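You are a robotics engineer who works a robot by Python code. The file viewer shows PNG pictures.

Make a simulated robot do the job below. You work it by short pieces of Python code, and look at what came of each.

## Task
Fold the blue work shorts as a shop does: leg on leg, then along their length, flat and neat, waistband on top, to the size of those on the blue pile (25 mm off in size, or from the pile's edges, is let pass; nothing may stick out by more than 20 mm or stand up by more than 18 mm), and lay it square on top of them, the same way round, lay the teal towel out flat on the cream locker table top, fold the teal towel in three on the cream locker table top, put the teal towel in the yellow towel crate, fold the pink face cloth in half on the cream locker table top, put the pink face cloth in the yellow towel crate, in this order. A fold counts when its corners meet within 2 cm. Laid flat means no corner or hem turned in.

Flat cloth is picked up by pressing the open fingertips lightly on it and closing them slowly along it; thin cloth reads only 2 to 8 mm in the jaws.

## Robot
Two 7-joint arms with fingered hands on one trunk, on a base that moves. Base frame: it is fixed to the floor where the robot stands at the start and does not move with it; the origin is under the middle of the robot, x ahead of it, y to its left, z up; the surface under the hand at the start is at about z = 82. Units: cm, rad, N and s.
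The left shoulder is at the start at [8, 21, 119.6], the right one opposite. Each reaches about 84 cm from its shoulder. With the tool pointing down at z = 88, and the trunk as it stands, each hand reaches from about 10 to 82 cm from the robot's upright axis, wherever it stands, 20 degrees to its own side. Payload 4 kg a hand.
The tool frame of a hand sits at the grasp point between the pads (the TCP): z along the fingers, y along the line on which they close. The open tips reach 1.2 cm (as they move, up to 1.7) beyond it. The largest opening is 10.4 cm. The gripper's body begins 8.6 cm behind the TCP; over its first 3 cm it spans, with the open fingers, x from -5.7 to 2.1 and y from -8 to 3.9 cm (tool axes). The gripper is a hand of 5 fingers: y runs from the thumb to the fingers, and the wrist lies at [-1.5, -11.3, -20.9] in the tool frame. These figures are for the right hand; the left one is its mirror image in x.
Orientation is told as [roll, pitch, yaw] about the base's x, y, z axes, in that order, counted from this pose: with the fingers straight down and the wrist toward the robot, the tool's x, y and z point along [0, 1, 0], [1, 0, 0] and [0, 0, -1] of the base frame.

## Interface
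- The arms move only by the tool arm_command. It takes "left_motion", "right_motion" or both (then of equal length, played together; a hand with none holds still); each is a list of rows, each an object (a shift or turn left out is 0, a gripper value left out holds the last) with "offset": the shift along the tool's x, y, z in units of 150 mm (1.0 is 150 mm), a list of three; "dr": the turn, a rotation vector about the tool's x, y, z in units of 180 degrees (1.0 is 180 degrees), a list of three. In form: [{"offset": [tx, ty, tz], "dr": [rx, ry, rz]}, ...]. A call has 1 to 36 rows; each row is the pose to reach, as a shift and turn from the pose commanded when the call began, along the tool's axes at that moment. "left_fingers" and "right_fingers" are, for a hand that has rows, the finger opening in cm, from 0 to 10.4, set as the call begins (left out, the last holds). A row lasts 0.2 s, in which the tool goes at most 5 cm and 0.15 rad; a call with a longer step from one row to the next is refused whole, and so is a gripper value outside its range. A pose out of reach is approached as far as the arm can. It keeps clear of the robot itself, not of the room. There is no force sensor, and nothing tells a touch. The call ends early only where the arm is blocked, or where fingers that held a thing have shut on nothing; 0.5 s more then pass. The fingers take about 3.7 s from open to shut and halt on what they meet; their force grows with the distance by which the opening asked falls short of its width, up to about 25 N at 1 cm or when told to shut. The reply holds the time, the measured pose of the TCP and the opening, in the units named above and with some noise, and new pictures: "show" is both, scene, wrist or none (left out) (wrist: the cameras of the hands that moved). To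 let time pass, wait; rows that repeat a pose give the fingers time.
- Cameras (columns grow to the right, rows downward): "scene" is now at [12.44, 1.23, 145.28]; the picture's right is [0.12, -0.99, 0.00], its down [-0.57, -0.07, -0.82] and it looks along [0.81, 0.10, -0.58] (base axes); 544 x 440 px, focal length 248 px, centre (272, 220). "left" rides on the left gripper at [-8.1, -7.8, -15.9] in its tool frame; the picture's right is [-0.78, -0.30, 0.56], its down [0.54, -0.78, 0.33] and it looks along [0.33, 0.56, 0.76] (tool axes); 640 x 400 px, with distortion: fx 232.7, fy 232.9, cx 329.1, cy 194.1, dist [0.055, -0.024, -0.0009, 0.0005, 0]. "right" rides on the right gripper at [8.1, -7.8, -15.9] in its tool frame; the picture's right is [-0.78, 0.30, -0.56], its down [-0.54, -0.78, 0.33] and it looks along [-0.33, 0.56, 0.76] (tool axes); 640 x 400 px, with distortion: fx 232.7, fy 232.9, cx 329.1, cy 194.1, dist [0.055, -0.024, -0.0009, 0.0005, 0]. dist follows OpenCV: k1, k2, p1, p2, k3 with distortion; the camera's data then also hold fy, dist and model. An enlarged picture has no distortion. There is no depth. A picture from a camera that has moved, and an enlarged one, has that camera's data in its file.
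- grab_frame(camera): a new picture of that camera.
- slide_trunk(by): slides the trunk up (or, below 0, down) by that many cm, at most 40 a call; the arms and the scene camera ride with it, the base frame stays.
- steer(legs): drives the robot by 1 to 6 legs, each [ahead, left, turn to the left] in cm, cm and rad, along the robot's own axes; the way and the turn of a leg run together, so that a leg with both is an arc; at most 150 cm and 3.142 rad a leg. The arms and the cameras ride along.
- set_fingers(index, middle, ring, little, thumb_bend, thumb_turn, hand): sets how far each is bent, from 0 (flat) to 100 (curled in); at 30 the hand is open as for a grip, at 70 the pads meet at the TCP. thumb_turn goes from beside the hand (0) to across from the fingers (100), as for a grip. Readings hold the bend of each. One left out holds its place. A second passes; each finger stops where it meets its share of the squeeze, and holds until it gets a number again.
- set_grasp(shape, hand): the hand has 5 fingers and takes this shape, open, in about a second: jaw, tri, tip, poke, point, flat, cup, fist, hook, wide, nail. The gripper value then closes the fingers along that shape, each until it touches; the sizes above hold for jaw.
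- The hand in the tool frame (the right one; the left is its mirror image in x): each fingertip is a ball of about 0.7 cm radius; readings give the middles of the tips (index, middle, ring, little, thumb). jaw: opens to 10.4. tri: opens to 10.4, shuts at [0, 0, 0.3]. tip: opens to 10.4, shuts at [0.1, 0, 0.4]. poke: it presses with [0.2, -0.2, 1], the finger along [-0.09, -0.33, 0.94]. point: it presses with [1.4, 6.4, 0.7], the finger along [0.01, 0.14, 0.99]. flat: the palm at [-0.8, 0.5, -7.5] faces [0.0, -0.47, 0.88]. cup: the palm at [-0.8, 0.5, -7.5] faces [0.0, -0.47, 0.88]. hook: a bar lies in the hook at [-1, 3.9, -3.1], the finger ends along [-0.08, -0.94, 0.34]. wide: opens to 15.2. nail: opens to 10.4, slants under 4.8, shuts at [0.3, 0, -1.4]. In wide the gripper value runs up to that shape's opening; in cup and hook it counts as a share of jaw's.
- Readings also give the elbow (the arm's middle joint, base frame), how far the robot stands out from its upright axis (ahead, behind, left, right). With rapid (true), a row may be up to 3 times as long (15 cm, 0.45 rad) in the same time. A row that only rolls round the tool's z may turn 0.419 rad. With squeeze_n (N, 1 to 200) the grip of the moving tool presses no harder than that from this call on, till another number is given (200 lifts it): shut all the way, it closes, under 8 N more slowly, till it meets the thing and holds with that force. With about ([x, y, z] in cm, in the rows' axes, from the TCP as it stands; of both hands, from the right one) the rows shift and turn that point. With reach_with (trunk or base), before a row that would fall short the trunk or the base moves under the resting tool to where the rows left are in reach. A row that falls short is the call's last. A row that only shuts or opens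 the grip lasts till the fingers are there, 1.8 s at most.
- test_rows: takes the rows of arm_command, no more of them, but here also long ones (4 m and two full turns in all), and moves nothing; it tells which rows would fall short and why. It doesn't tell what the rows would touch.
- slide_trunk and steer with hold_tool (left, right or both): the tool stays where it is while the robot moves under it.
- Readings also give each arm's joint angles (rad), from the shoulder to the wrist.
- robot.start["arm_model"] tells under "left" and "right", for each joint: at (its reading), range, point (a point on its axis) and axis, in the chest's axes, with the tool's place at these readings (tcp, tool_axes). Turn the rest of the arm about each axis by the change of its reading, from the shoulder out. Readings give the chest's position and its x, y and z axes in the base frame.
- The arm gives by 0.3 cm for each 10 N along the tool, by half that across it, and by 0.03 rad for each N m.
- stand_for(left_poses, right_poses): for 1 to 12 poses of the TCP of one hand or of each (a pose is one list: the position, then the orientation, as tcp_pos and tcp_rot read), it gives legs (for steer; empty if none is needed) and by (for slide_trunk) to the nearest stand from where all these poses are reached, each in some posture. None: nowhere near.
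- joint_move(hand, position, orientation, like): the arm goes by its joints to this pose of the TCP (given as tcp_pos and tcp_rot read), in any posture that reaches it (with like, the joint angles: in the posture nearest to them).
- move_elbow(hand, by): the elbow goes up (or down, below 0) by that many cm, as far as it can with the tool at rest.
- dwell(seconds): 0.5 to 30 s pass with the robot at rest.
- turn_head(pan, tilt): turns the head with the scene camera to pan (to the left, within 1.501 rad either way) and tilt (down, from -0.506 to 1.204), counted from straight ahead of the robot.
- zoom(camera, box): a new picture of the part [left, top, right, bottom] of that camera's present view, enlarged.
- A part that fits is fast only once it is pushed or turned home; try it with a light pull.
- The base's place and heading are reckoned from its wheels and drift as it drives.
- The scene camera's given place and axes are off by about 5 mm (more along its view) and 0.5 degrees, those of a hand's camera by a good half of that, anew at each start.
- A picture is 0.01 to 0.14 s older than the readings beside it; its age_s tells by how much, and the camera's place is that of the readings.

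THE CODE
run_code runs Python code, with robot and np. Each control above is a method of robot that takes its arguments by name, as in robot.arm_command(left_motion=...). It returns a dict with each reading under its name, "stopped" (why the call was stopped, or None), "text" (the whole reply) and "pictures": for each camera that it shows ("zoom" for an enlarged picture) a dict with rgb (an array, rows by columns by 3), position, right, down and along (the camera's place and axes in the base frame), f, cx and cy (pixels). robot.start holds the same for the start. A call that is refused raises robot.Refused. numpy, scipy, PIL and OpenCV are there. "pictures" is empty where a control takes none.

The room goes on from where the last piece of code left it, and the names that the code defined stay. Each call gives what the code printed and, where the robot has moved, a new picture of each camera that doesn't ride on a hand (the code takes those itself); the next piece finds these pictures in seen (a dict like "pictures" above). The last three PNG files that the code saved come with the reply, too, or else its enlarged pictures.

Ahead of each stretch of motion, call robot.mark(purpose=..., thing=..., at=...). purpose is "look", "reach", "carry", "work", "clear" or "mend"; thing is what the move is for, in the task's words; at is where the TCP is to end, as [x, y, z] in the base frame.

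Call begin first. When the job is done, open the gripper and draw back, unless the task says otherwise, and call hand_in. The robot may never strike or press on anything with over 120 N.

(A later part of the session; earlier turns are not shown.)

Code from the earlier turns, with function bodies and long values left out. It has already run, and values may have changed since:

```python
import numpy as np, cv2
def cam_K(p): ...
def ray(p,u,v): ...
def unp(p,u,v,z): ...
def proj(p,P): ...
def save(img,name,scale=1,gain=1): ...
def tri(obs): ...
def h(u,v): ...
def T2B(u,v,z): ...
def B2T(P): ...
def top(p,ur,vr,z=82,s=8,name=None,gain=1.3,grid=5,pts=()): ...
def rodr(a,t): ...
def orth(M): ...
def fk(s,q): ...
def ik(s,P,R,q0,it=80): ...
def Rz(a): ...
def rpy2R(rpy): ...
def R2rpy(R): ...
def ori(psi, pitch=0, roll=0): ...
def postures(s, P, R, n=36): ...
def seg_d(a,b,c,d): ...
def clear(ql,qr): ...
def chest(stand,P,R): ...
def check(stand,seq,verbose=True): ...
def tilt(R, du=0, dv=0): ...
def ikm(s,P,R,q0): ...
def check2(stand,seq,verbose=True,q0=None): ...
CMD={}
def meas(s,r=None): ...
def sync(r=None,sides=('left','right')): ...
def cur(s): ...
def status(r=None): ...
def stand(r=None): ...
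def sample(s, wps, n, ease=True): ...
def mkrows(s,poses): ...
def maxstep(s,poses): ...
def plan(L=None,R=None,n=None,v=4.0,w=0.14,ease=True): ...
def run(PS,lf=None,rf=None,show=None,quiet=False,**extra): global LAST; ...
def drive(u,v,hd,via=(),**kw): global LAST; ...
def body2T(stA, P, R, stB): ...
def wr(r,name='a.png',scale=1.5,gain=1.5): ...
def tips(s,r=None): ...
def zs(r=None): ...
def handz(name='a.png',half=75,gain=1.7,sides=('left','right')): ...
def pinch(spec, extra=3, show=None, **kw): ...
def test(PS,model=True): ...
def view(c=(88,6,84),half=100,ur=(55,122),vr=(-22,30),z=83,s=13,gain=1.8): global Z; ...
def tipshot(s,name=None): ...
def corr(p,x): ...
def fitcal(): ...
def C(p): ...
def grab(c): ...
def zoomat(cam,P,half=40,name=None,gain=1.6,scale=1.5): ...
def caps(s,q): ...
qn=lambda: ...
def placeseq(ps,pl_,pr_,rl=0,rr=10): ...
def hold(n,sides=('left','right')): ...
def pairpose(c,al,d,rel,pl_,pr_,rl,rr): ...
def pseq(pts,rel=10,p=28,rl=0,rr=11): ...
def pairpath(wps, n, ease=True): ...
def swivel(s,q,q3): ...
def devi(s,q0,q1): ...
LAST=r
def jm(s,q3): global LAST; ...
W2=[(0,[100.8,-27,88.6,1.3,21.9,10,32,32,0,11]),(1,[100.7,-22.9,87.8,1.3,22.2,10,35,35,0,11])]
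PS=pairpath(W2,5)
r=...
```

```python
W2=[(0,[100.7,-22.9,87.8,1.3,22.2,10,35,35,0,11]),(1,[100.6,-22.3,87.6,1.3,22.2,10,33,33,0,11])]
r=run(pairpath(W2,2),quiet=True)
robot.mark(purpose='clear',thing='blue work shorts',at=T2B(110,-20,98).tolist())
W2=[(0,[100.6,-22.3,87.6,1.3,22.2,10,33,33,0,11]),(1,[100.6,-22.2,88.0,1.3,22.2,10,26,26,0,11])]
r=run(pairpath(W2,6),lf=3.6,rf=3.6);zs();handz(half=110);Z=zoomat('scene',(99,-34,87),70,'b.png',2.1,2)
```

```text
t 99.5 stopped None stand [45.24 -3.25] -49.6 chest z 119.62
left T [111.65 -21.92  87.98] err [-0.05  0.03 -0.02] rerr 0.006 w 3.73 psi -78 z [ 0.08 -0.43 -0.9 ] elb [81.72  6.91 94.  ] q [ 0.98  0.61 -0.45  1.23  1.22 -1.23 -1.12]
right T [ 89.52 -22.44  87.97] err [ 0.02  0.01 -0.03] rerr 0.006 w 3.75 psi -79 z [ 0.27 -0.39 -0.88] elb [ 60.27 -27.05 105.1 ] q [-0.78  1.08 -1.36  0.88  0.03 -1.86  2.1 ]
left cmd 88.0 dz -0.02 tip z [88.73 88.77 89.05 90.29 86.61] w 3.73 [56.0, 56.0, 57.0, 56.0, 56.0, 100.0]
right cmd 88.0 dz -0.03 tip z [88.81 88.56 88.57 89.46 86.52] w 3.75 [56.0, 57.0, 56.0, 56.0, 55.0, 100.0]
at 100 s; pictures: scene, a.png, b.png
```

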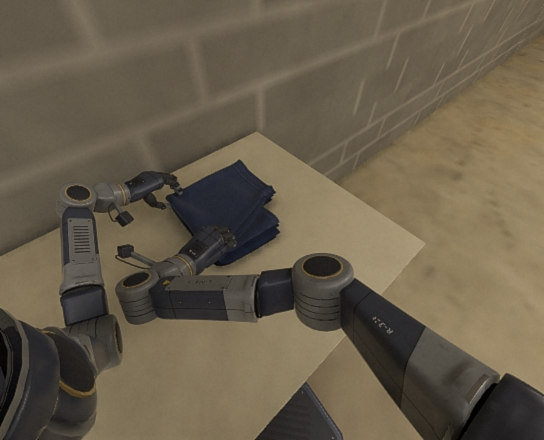

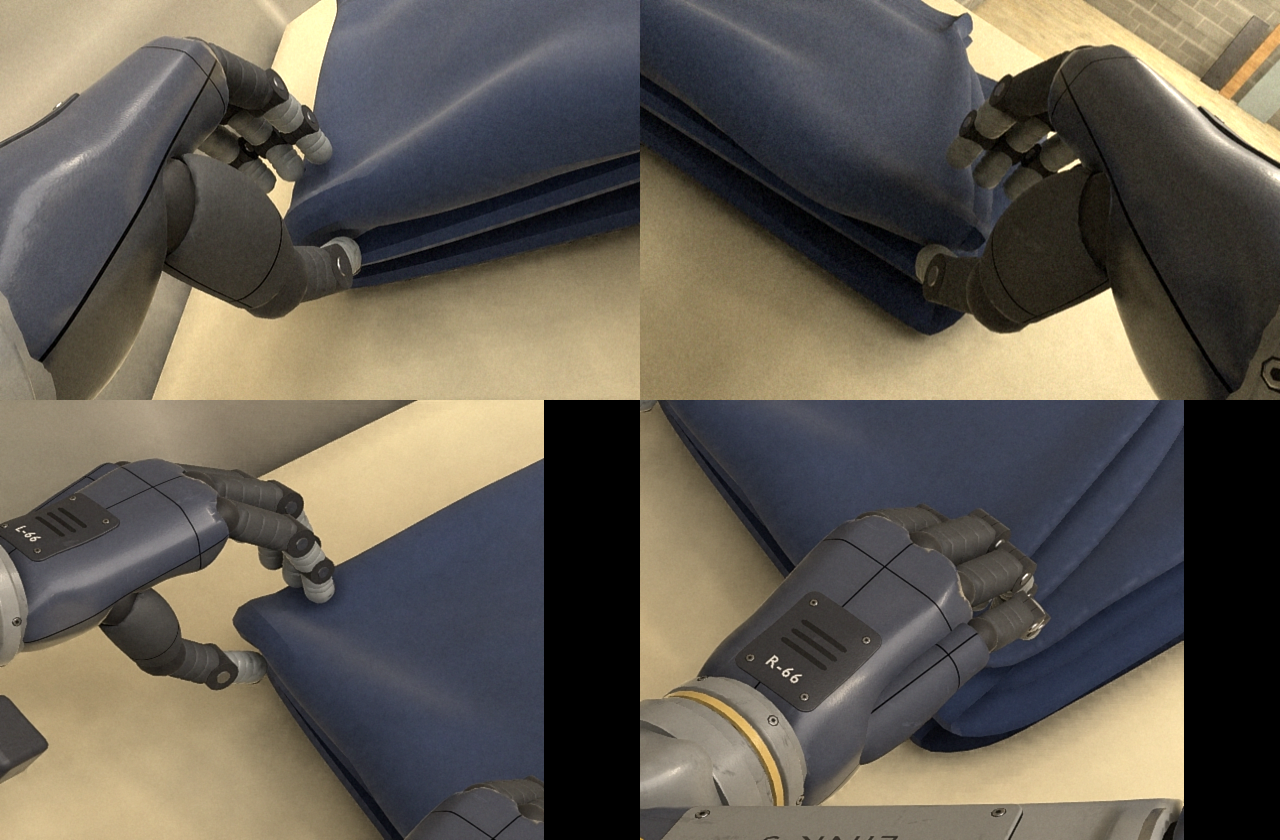

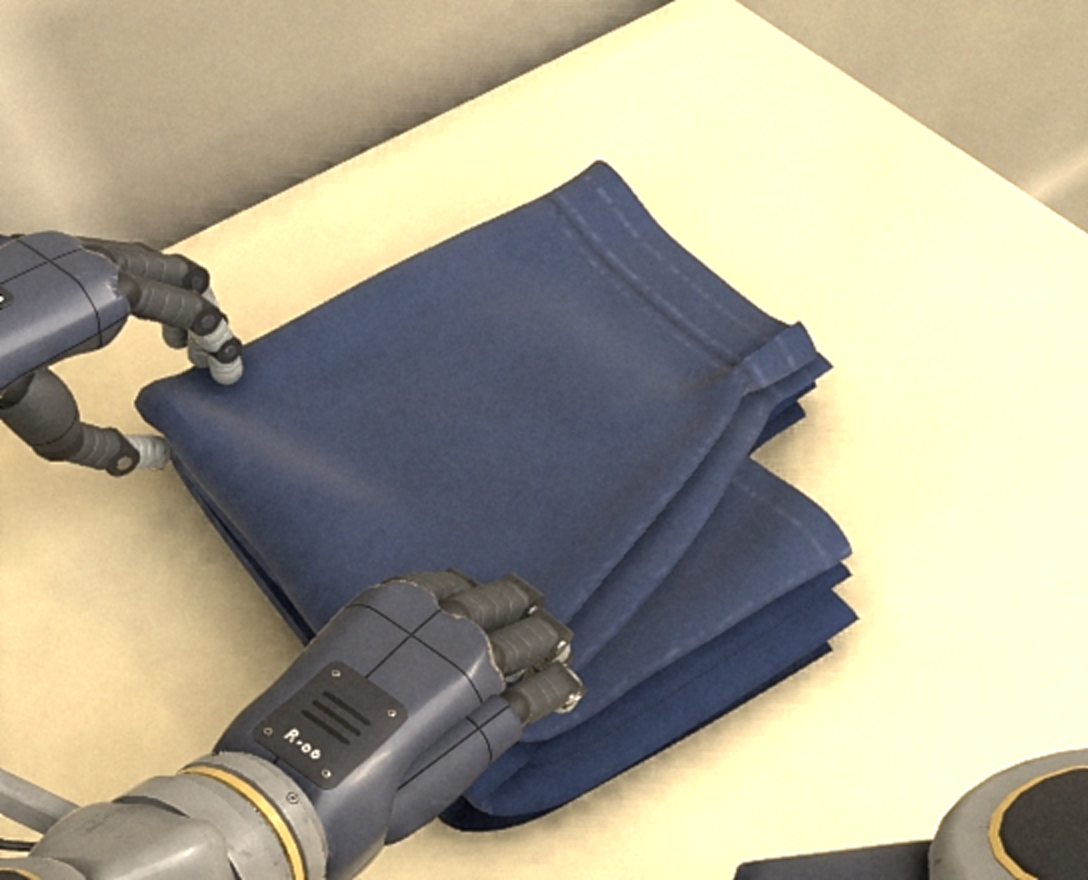

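```python
PS=plan([(0.15,[111.6,-20.3,89.2],ori(-78,20)),(0.4,[110,-17,95],ori(-72,14)),(1,[103,-8,101],ori(-55,10))],
        [(0.15,[89.5,-20.9,89.2],ori(-79,19,11)),(0.4,[87.5,-23,95],ori(-68,14,8)),(1,[78,-40,96],ori(-25,20,0))],v=3)
if test(PS):
    r=run(PS)
    ZS1=zoomat('scene',(99,-34,87),58,'b.png',2.1,2)
    ZLa=zoomat('left',(100,-30,87),110);ZRa=zoomat('right',(97,-35,86),120)
    save(np.vstack([ZLa['rgb'],ZRa['rgb']]),'a.png',1.6,1.8)
    top(ZS1,(75,125),(-60,-12),z=86.3,s=16,name='c.png',gain=2.3)
```

```text
n [15, 15] [array([2.61, 0.05]), array([2.83, 0.11])] every row is in reach
model err 0.0 0.0 min clr 1.4 at 0
t 103.1 stopped None stand [45.24 -3.25] -49.6 chest z 119.6
left T [102.99  -8.03 101.04] err [-0.01 -0.03  0.04] rerr 0.006 w 3.73 psi -55 z [ 0.1  -0.15 -0.98] elb [80.78 11.04 94.2 ] q [ 1.25  0.62 -0.42  1.99  0.89 -1.78 -0.36]
right T [ 77.96 -40.01  95.97] err [-0.04 -0.01 -0.03] rerr 0.004 w 3.75 psi -25 z [ 0.31 -0.15 -0.94] elb [ 36.49 -50.91 108.8 ] q [ 0.56  1.2  -1.65  1.97  0.31 -1.14  1.16]
at 103 s; pictures: scene, b.png, a.png, c.png
```

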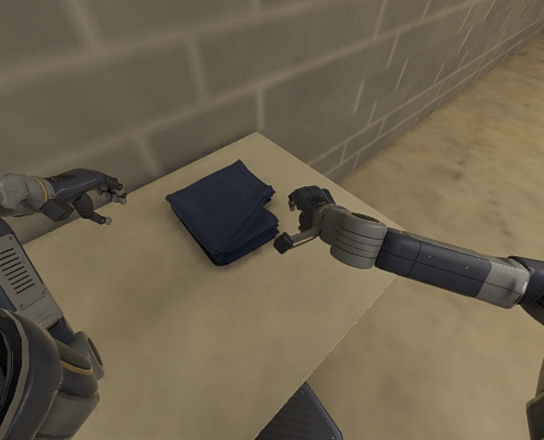

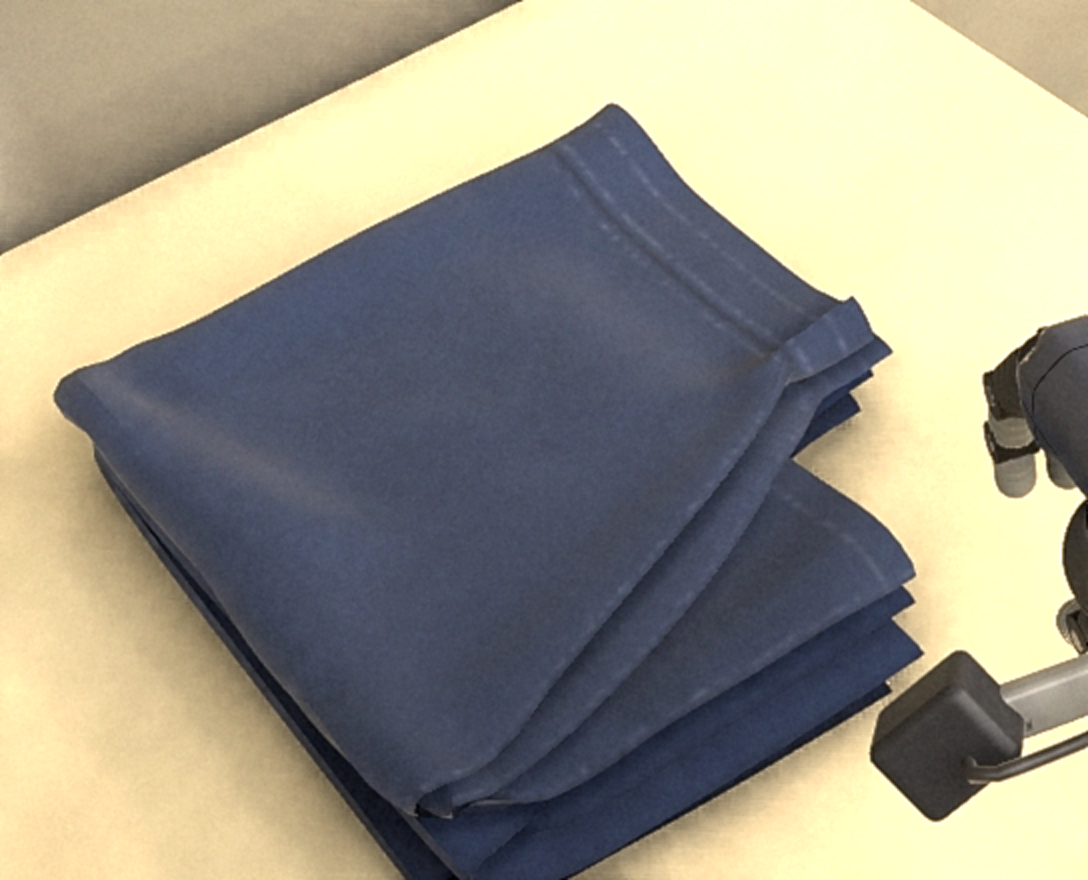

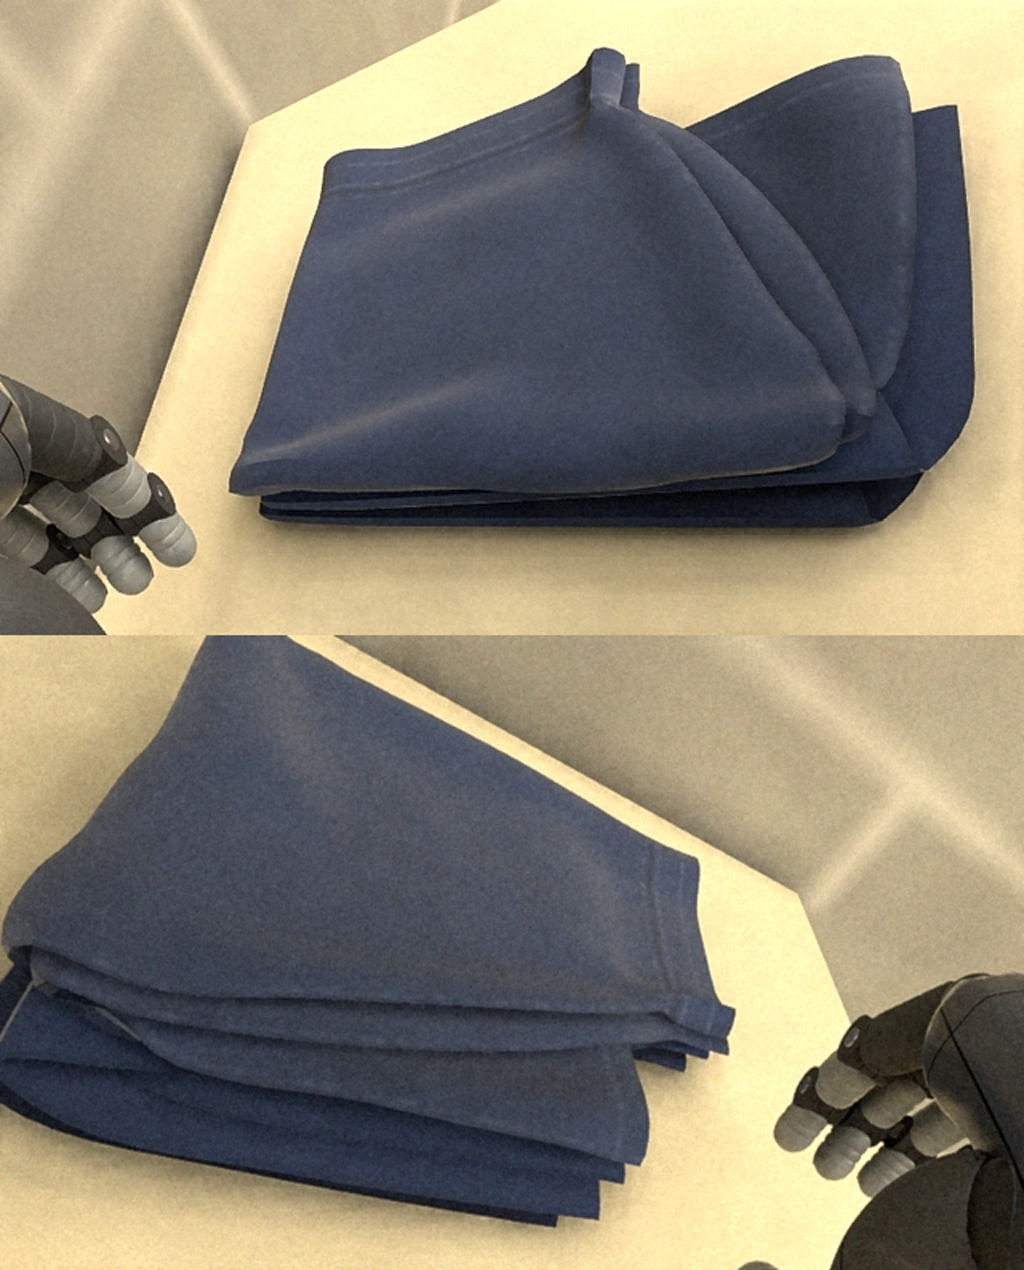

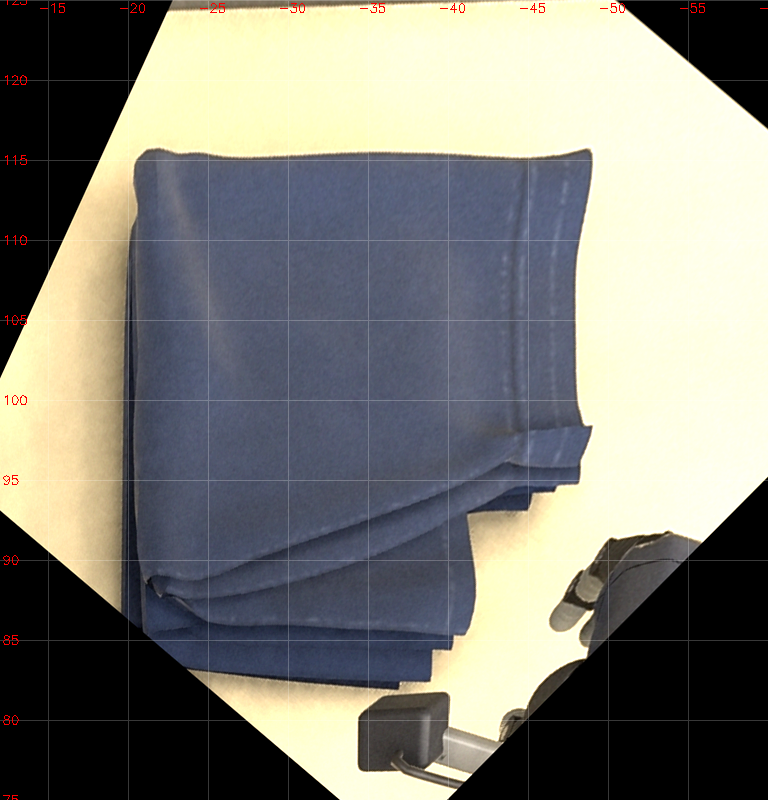

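```python
def k(u,v,s): return ((u+0.5)/s-0.5,(v+0.5)/s-0.5)
def t3(nm,S=None,L=None,R=None):
    o=[]
    if S:o.append((ZS1,*k(*S,2)))
    if L:o.append((ZLa,*k(*L,1.6)))
    if R:o.append((ZRa,*k(R[0],R[1]-ZLa['rgb'].shape[0]*1.6,1.6)))
    X,e=tri(o);print(nm,B2T(X),e)
t3('hem corner',(916,574),(900,66),(641,1165))
t3('pile leg1',(915,600),None,(624,1183))
t3('pile leg2',(922,653),(957,106),(599,1219))
t3('pile leg3',(890,690),None,(556,1226))
t3('waist lower corner',(892,350),(638,65),(728,1054))
t3('pile waist',(873,375),None,(709,1058))
t3('curl',(853,298),(600,49),(733,1009))
t3('waist far',(612,104),(332,154),(697,860))
t3('fold far',(56,397),(229,490))
t3('fold near',(420,812),(843,440),(25,957))
t3('pile fold near',(478,868),(925,470))
t3('waist notch',(785,383),(603,108),(665,1012))
zoomat('right',(90,-36,86),50,'a.png',2.0,2);zoomat('left',(92,-42,86),45,'b.png',2.0,2);zoomat('right',(89,-24,86),45,'c.png',2.0,2);
```

```text
hem corner [ 85.62 -41.29  85.67] [array([-0.9,  1.6]), array([-0.2,  0.4]), array([ 2. , -0.6])]
pile leg1 [ 87.35 -42.87  81.1 ] [array([-1.4,  0.5]), array([1.3, 0.5])]
pile leg2 [ 83.8  -40.1   83.57] [array([-0.5,  1.2]), array([0.9, 1.1]), array([ 2.4, -1.5])]
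pile leg3 [ 82.87 -37.7   84.27] [array([-0.1,  2.1]), array([ 1.7, -1.7])]
waist lower corner [ 95.47 -48.71  85.37] [array([-0.5,  1. ]), array([-0. ,  0.9]), array([ 1.5, -0.5])]
pile waist [ 96.07 -48.2   83.84] [array([-0.4,  0.1]), array([0.2, 0.1])]
curl [ 96.93 -47.77  87.82] [array([-0.8,  1.5]), array([-0.3,  0.9]), array([ 1.9, -0.5])]
waist far [113.59 -47.86  87.89] [array([2.2, 0.7]), array([0.4, 2.3]), array([ 0.9, -2.3])]
fold far [114.52 -20.59  86.98] [array([-0.9, -4.1]), array([2.7, 2.1])]
fold near [ 88.36 -21.28  86.92] [array([-0.8, -2.3]), array([3.8, 2.7]), array([3.3, 0.7])]
pile fold near [ 86.43 -21.82  84.34] [array([-1.3,  3.1]), array([-2.8, -3.4])]
waist notch [ 96.48 -43.78  86.38] [array([-0.3, -3.2]), array([4.3, 5.2]), array([ 2.9, -2.2])]
at 103 s; pictures: a.png, b.png, c.png
```

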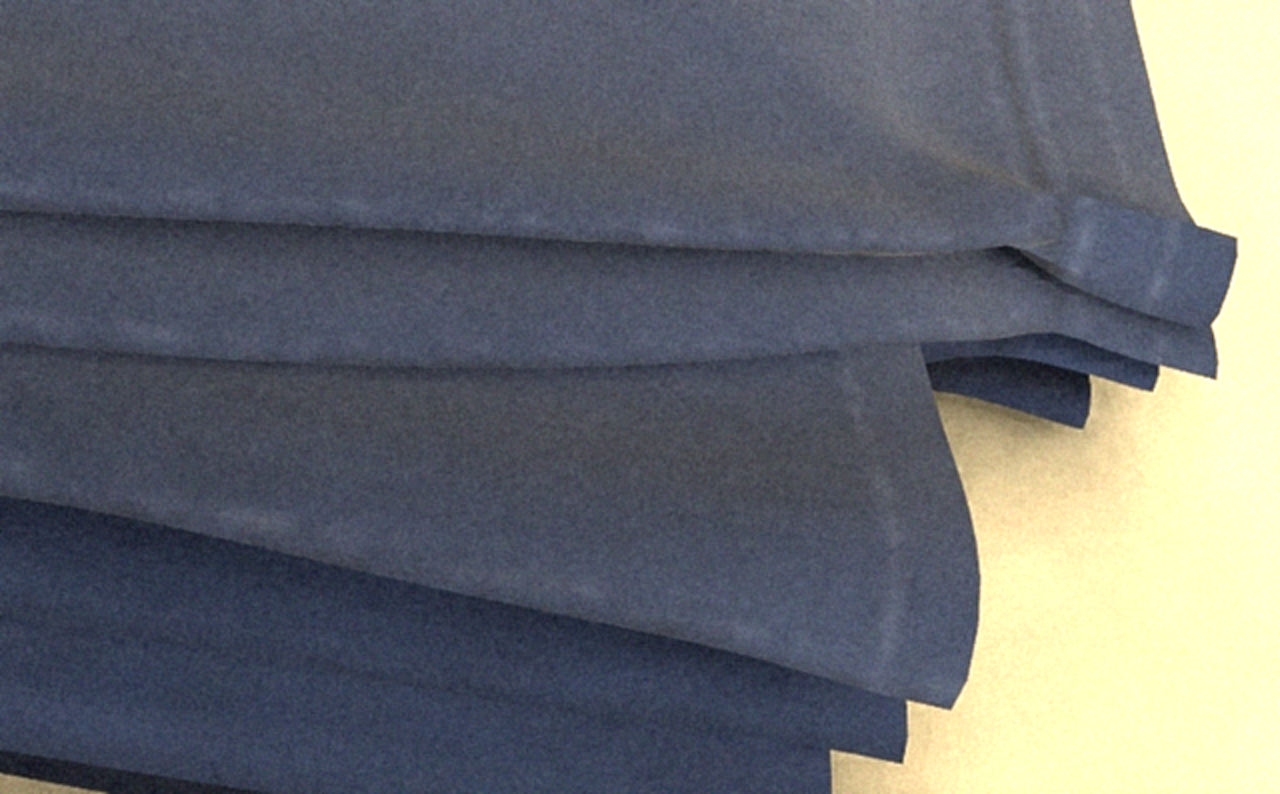

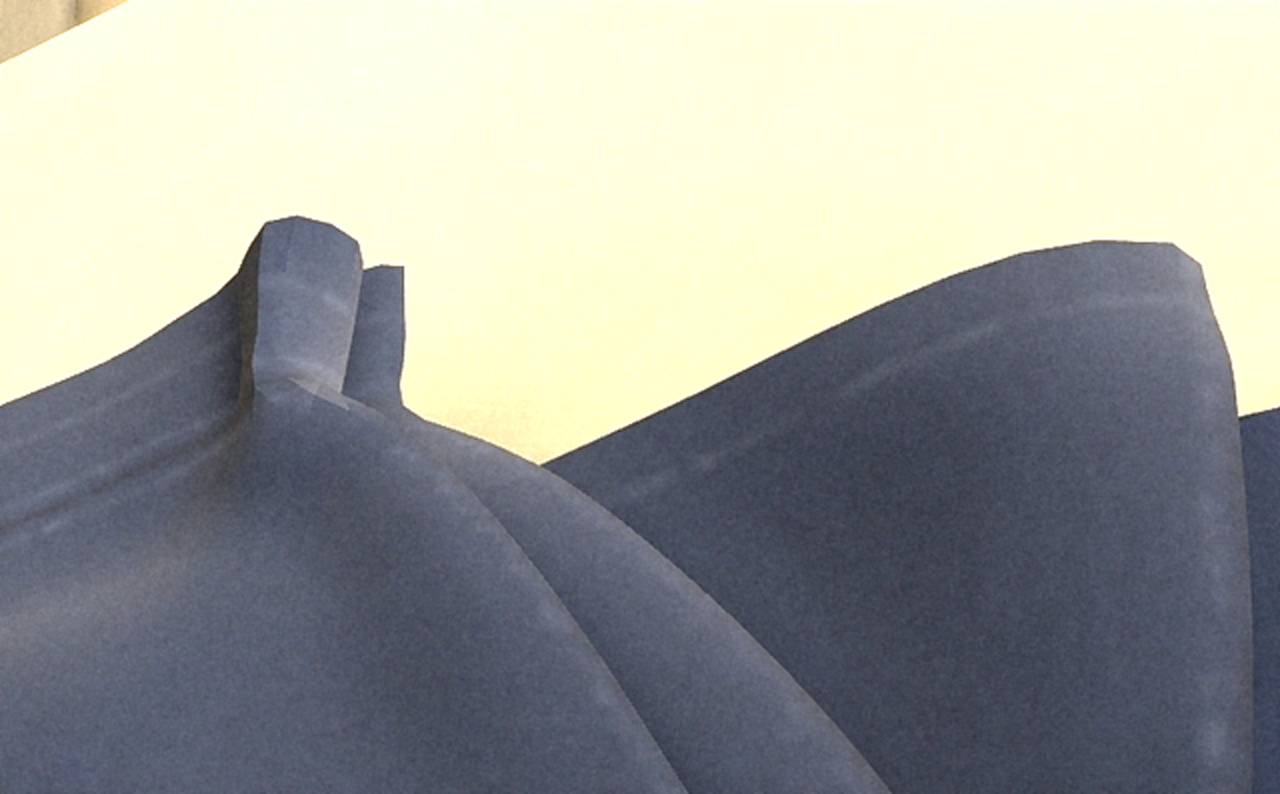

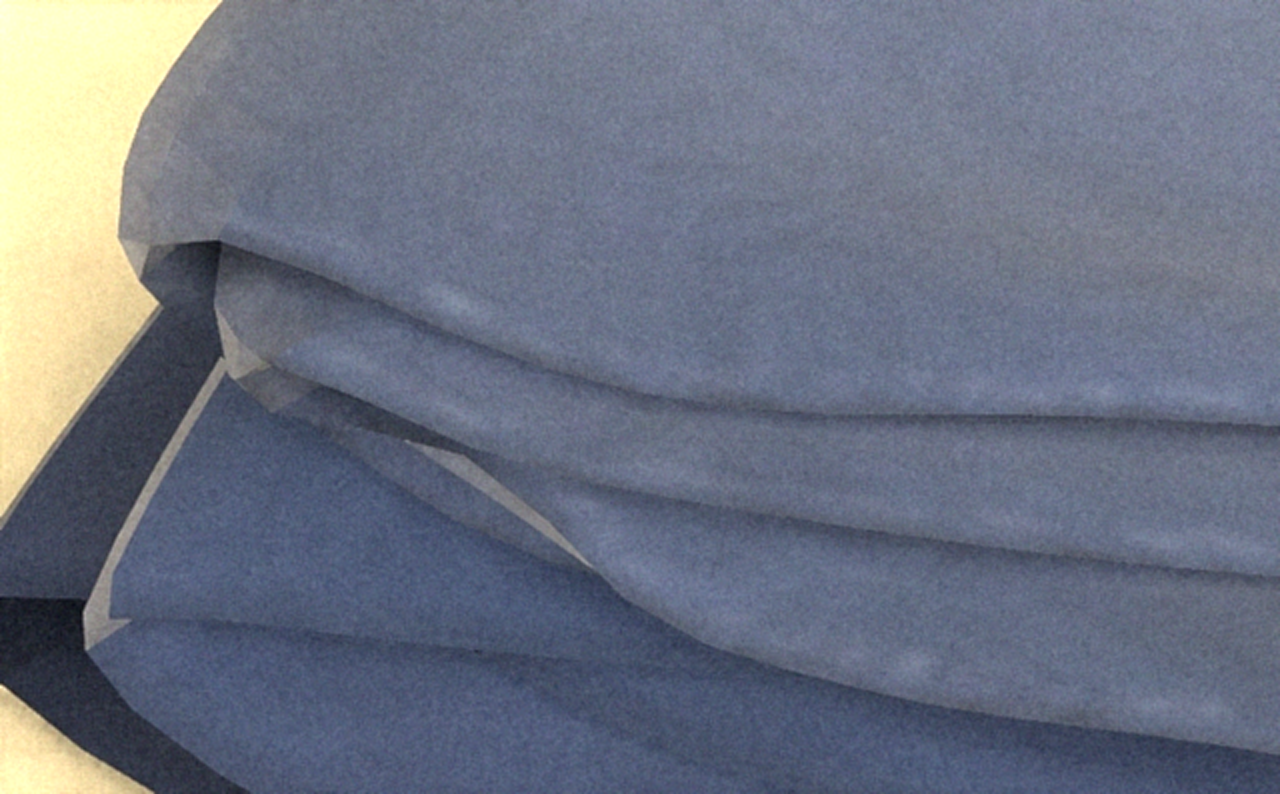

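```python
PS=plan(None,[(1,[87,-57,88.5],ori(18,35,0))],v=3)
robot.mark(purpose='look',thing='blue work shorts',at=T2B(87,-57,88.5).tolist())
if test(PS):
    r=run(PS);Rp=grab('right');save(Rp['rgb'],'a.png',2,1.7)
    ZRb=zoomat('right',(92,-42,86),60,'b.png',2.2,2)
```

```text
n [10] [array([2.8 , 0.11])] every row is in reach
model err 0.0 0.0 min clr 26.1 at 0
t 105.5 stopped None stand [45.24 -3.25] -49.6 chest z 119.58
left T [102.98  -8.04 101.07] err [-0.02 -0.04  0.07] rerr 0.005 w 3.73 psi -55 z [ 0.1  -0.15 -0.98] elb [80.78 11.04 94.2 ] q [ 1.25  0.62 -0.42  1.99  0.9  -1.79 -0.36]
right T [ 87.01 -56.94  88.48] err [ 0.01  0.06 -0.02] rerr 0.004 w 3.75 psi 18 z [ 0.55  0.18 -0.82] elb [ 45.53 -50.35 114.6 ] q [ 0.26  1.36 -2.24  0.52  0.48  0.91  1.16]
at 105 s; pictures: scene, a.png, b.png
```

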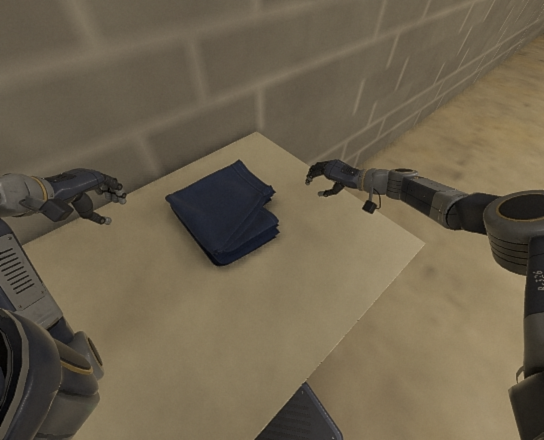

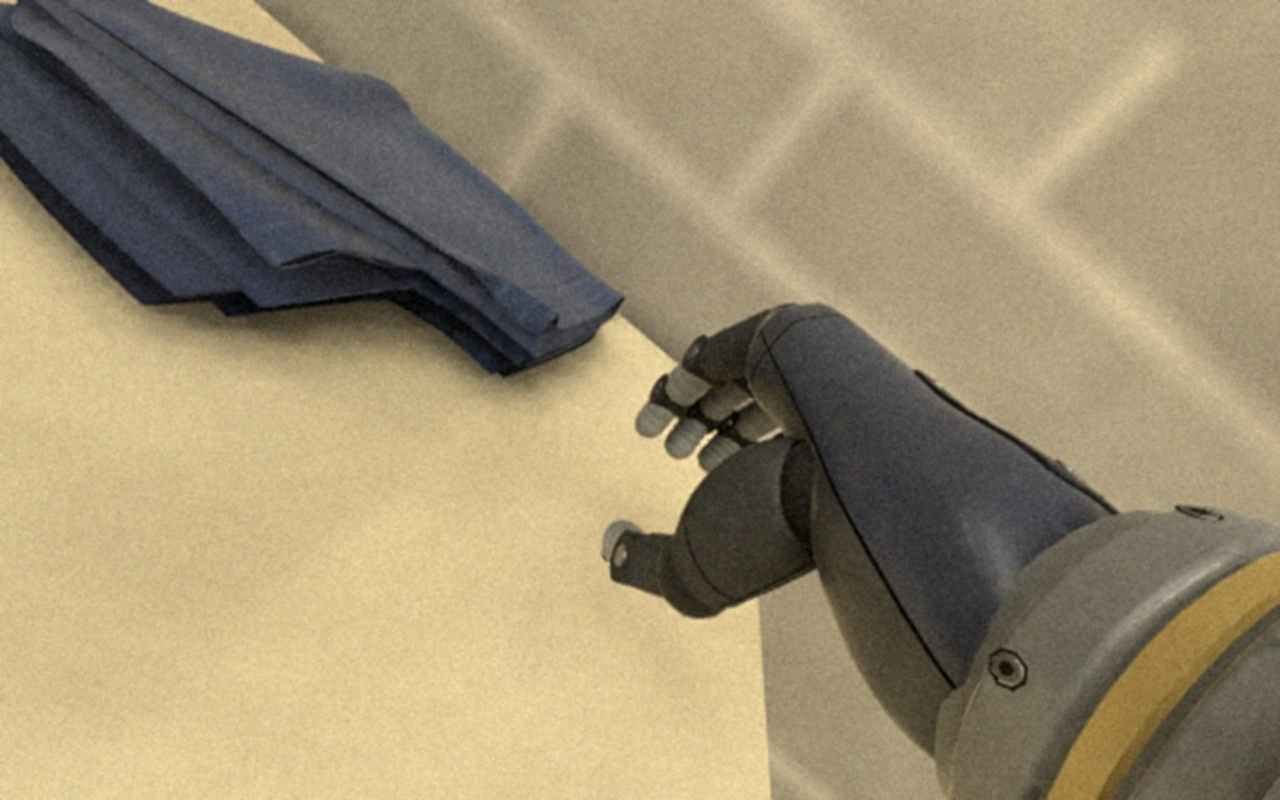

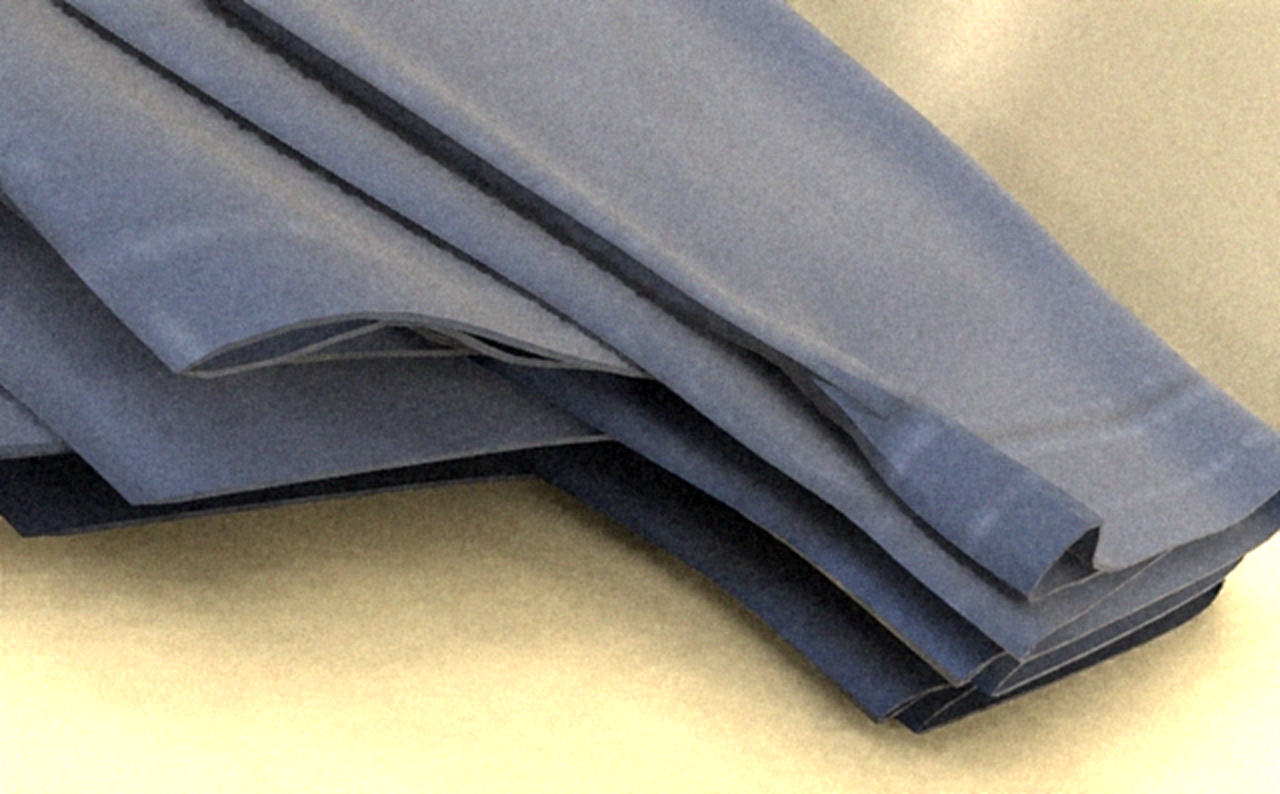

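```python
PS=plan(None,[(0.35,[85,-50,91.5],ori(10,20,0)),(0.75,[86,-37.6,90],ori(0,0,4)),(1,[86.2,-37.3,86.5],ori(0,-2,4))],v=3)
robot.mark(purpose='work',thing='blue work shorts',at=T2B(86.2,-37.3,86).tolist())
if test(PS):
    r=run(PS);zs();handz(half=80,sides=('right',))
```

```text
n [19] [array([2.95, 0.07])] every row is in reach
model err 0.0 0.3 min clr 24.7 at 13
t 109.9 stopped None stand [45.24 -3.25] -49.6 chest z 119.61
left T [102.98  -8.   101.05] err [-0.02  0.    0.05] rerr 0.006 w 3.73 psi -55 z [ 0.1  -0.15 -0.98] elb [80.78 11.04 94.2 ] q [ 1.25  0.62 -0.43  1.99  0.89 -1.78 -0.36]
right T [ 86.42 -37.46  86.84] err [ 0.22 -0.16  0.34] rerr 0.02 w 3.75 psi 1 z [-0.02  0.08 -1.  ] elb [ 54.55 -42.89 129.5 ] q [-0.13  1.85 -2.57  1.25 -0.56  0.19  2.99]
left cmd 101.0 dz 0.05 tip z [101.12 101.17 101.48 102.73 100.32] w 3.73 [56.0, 56.0, 56.0, 56.0, 56.0, 100.0]
right cmd 86.5 dz 0.34 tip z [86.56 86.43 86.52 87.56 86.54] w 3.75 [57.0, 58.0, 57.0, 56.0, 55.0, 100.0]
at 110 s; pictures: scene, a.png
```

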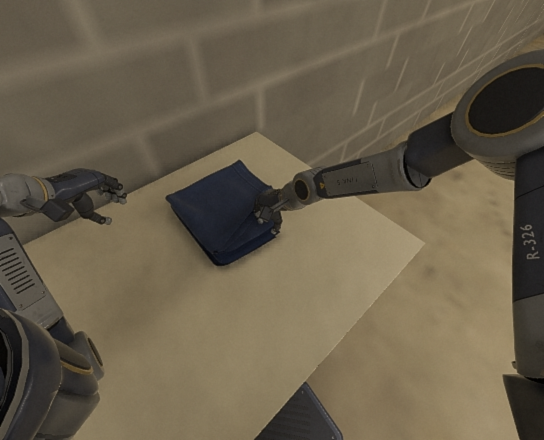

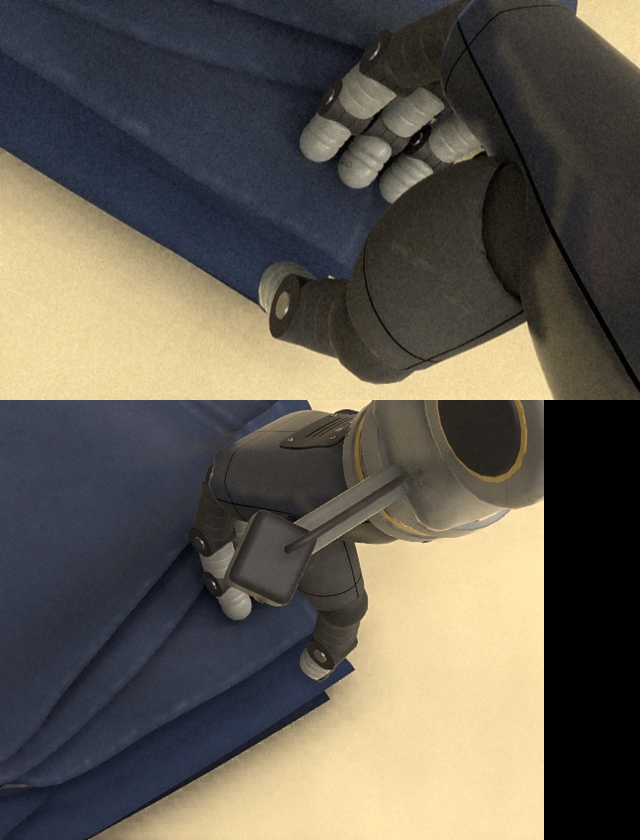

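```python
PS=plan(None,[(1,[84.8,-37.3,86.62],ori(3,-1,4))],n=4)
if test(PS):
    r=run(PS);zs();handz(half=80,sides=('right',))
    ZS1=zoomat('scene',(99,-34,87),58,'b.png',2.1,2)
```

```text
n [4] [array([0.45, 0.02])] every row is in reach
model err 0.0 0.2 min clr 25.5 at 0
t 111.3 stopped None stand [45.24 -3.25] -49.6 chest z 119.61
left T [103.01  -8.   101.04] err [0.01 0.   0.04] rerr 0.006 w 3.73 psi -55 z [ 0.1  -0.15 -0.98] elb [80.78 11.04 94.2 ] q [ 1.25  0.62 -0.43  1.99  0.89 -1.78 -0.36]
right T [ 85.21 -37.33  86.97] err [ 0.41 -0.03  0.35] rerr 0.016 w 3.84 psi 3 z [-0.01  0.07 -1.  ] elb [ 53.46 -43.7  129.8 ] q [-0.08  1.86 -2.55  1.32 -0.58  0.15  2.94]
left cmd 101.0 dz 0.04 tip z [101.11 101.16 101.47 102.72 100.31] w 3.73 [56.0, 56.0, 56.0, 56.0, 56.0, 100.0]
right cmd 86.62 dz 0.35 tip z [86.55 86.4  86.73 87.79 86.62] w 3.84 [56.0, 53.0, 56.0, 56.0, 55.0, 100.0]
at 112 s; pictures: scene, a.png, b.png
```

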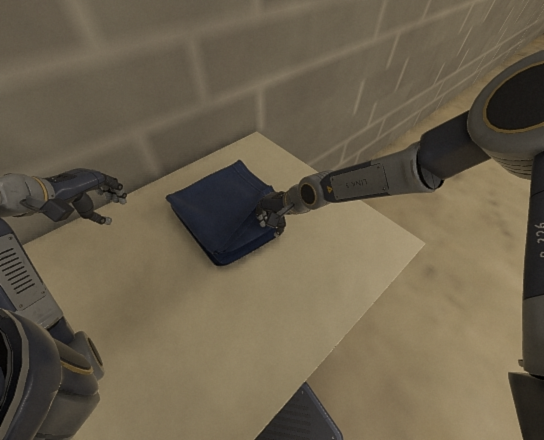

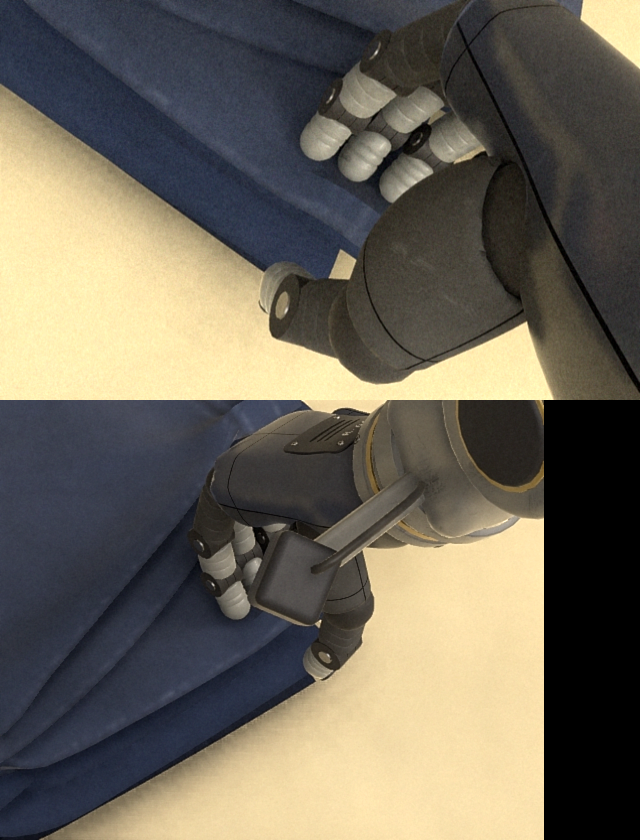

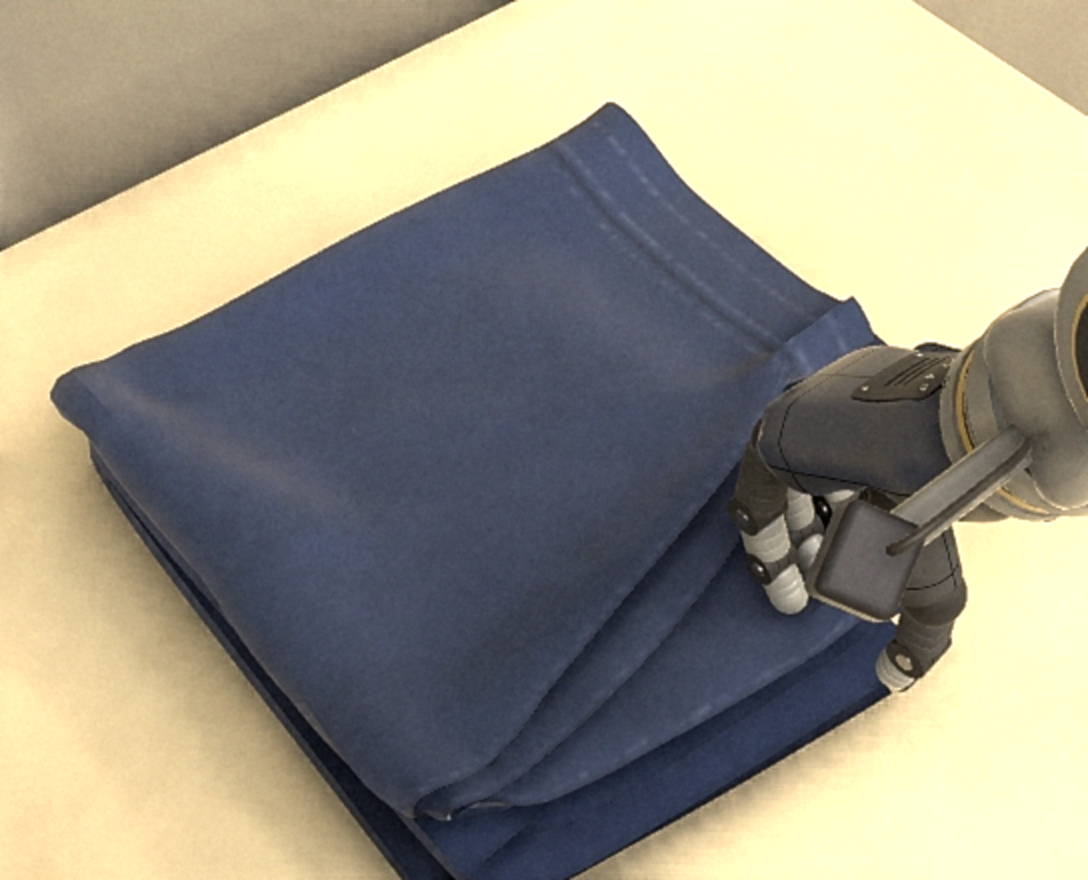

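```python
PS=plan(None,[(0.4,[85.2,-37.4,89.5],ori(5,2,4)),(1,[91,-43,94],ori(8,8,4))],v=2.5)
robot.mark(purpose='reach',thing='blue work shorts',at=T2B(94.5,-45.5,87).tolist())
if test(PS):
    r=run(PS,quiet=True)
    r=robot.move_elbow(hand='right',by=-18);LAST=r;status()
    ZS1=zoomat('scene',(99,-34,87),58,'b.png',2.1,2)
    top(ZS1,(75,125),(-60,-12),z=85.7,s=16,name='c.png',gain=2.3)
    ZRa=zoomat('right',(92,-40,86),90,'a.png',1.8,2)
```

```text
n [9] [array([2.32, 0.03])] every row is in reach
model err 0.0 0.0 min clr 26.2 at 3
t 115.8 stopped None stand [45.24 -3.25] -49.6 chest z 119.61
left T [103.01  -8.   101.03] err [0.01 0.   0.03] rerr 0.006 w 3.73 psi -55 z [ 0.1  -0.15 -0.98] elb [80.74 11.45 94.3 ] q [ 1.27  0.63 -0.45  1.99  0.9  -1.78 -0.35]
right T [ 91.01 -42.99  93.99] err [ 0.01  0.01 -0.01] rerr 0.002 w 3.8 psi 8 z [ 0.13  0.09 -0.99] elb [ 47.55 -47.08 107.6 ] q [ 0.14  1.19 -1.14  1.05 -1.87  0.96  2.88]
at 116 s; pictures: scene, b.png, c.png, a.png
```

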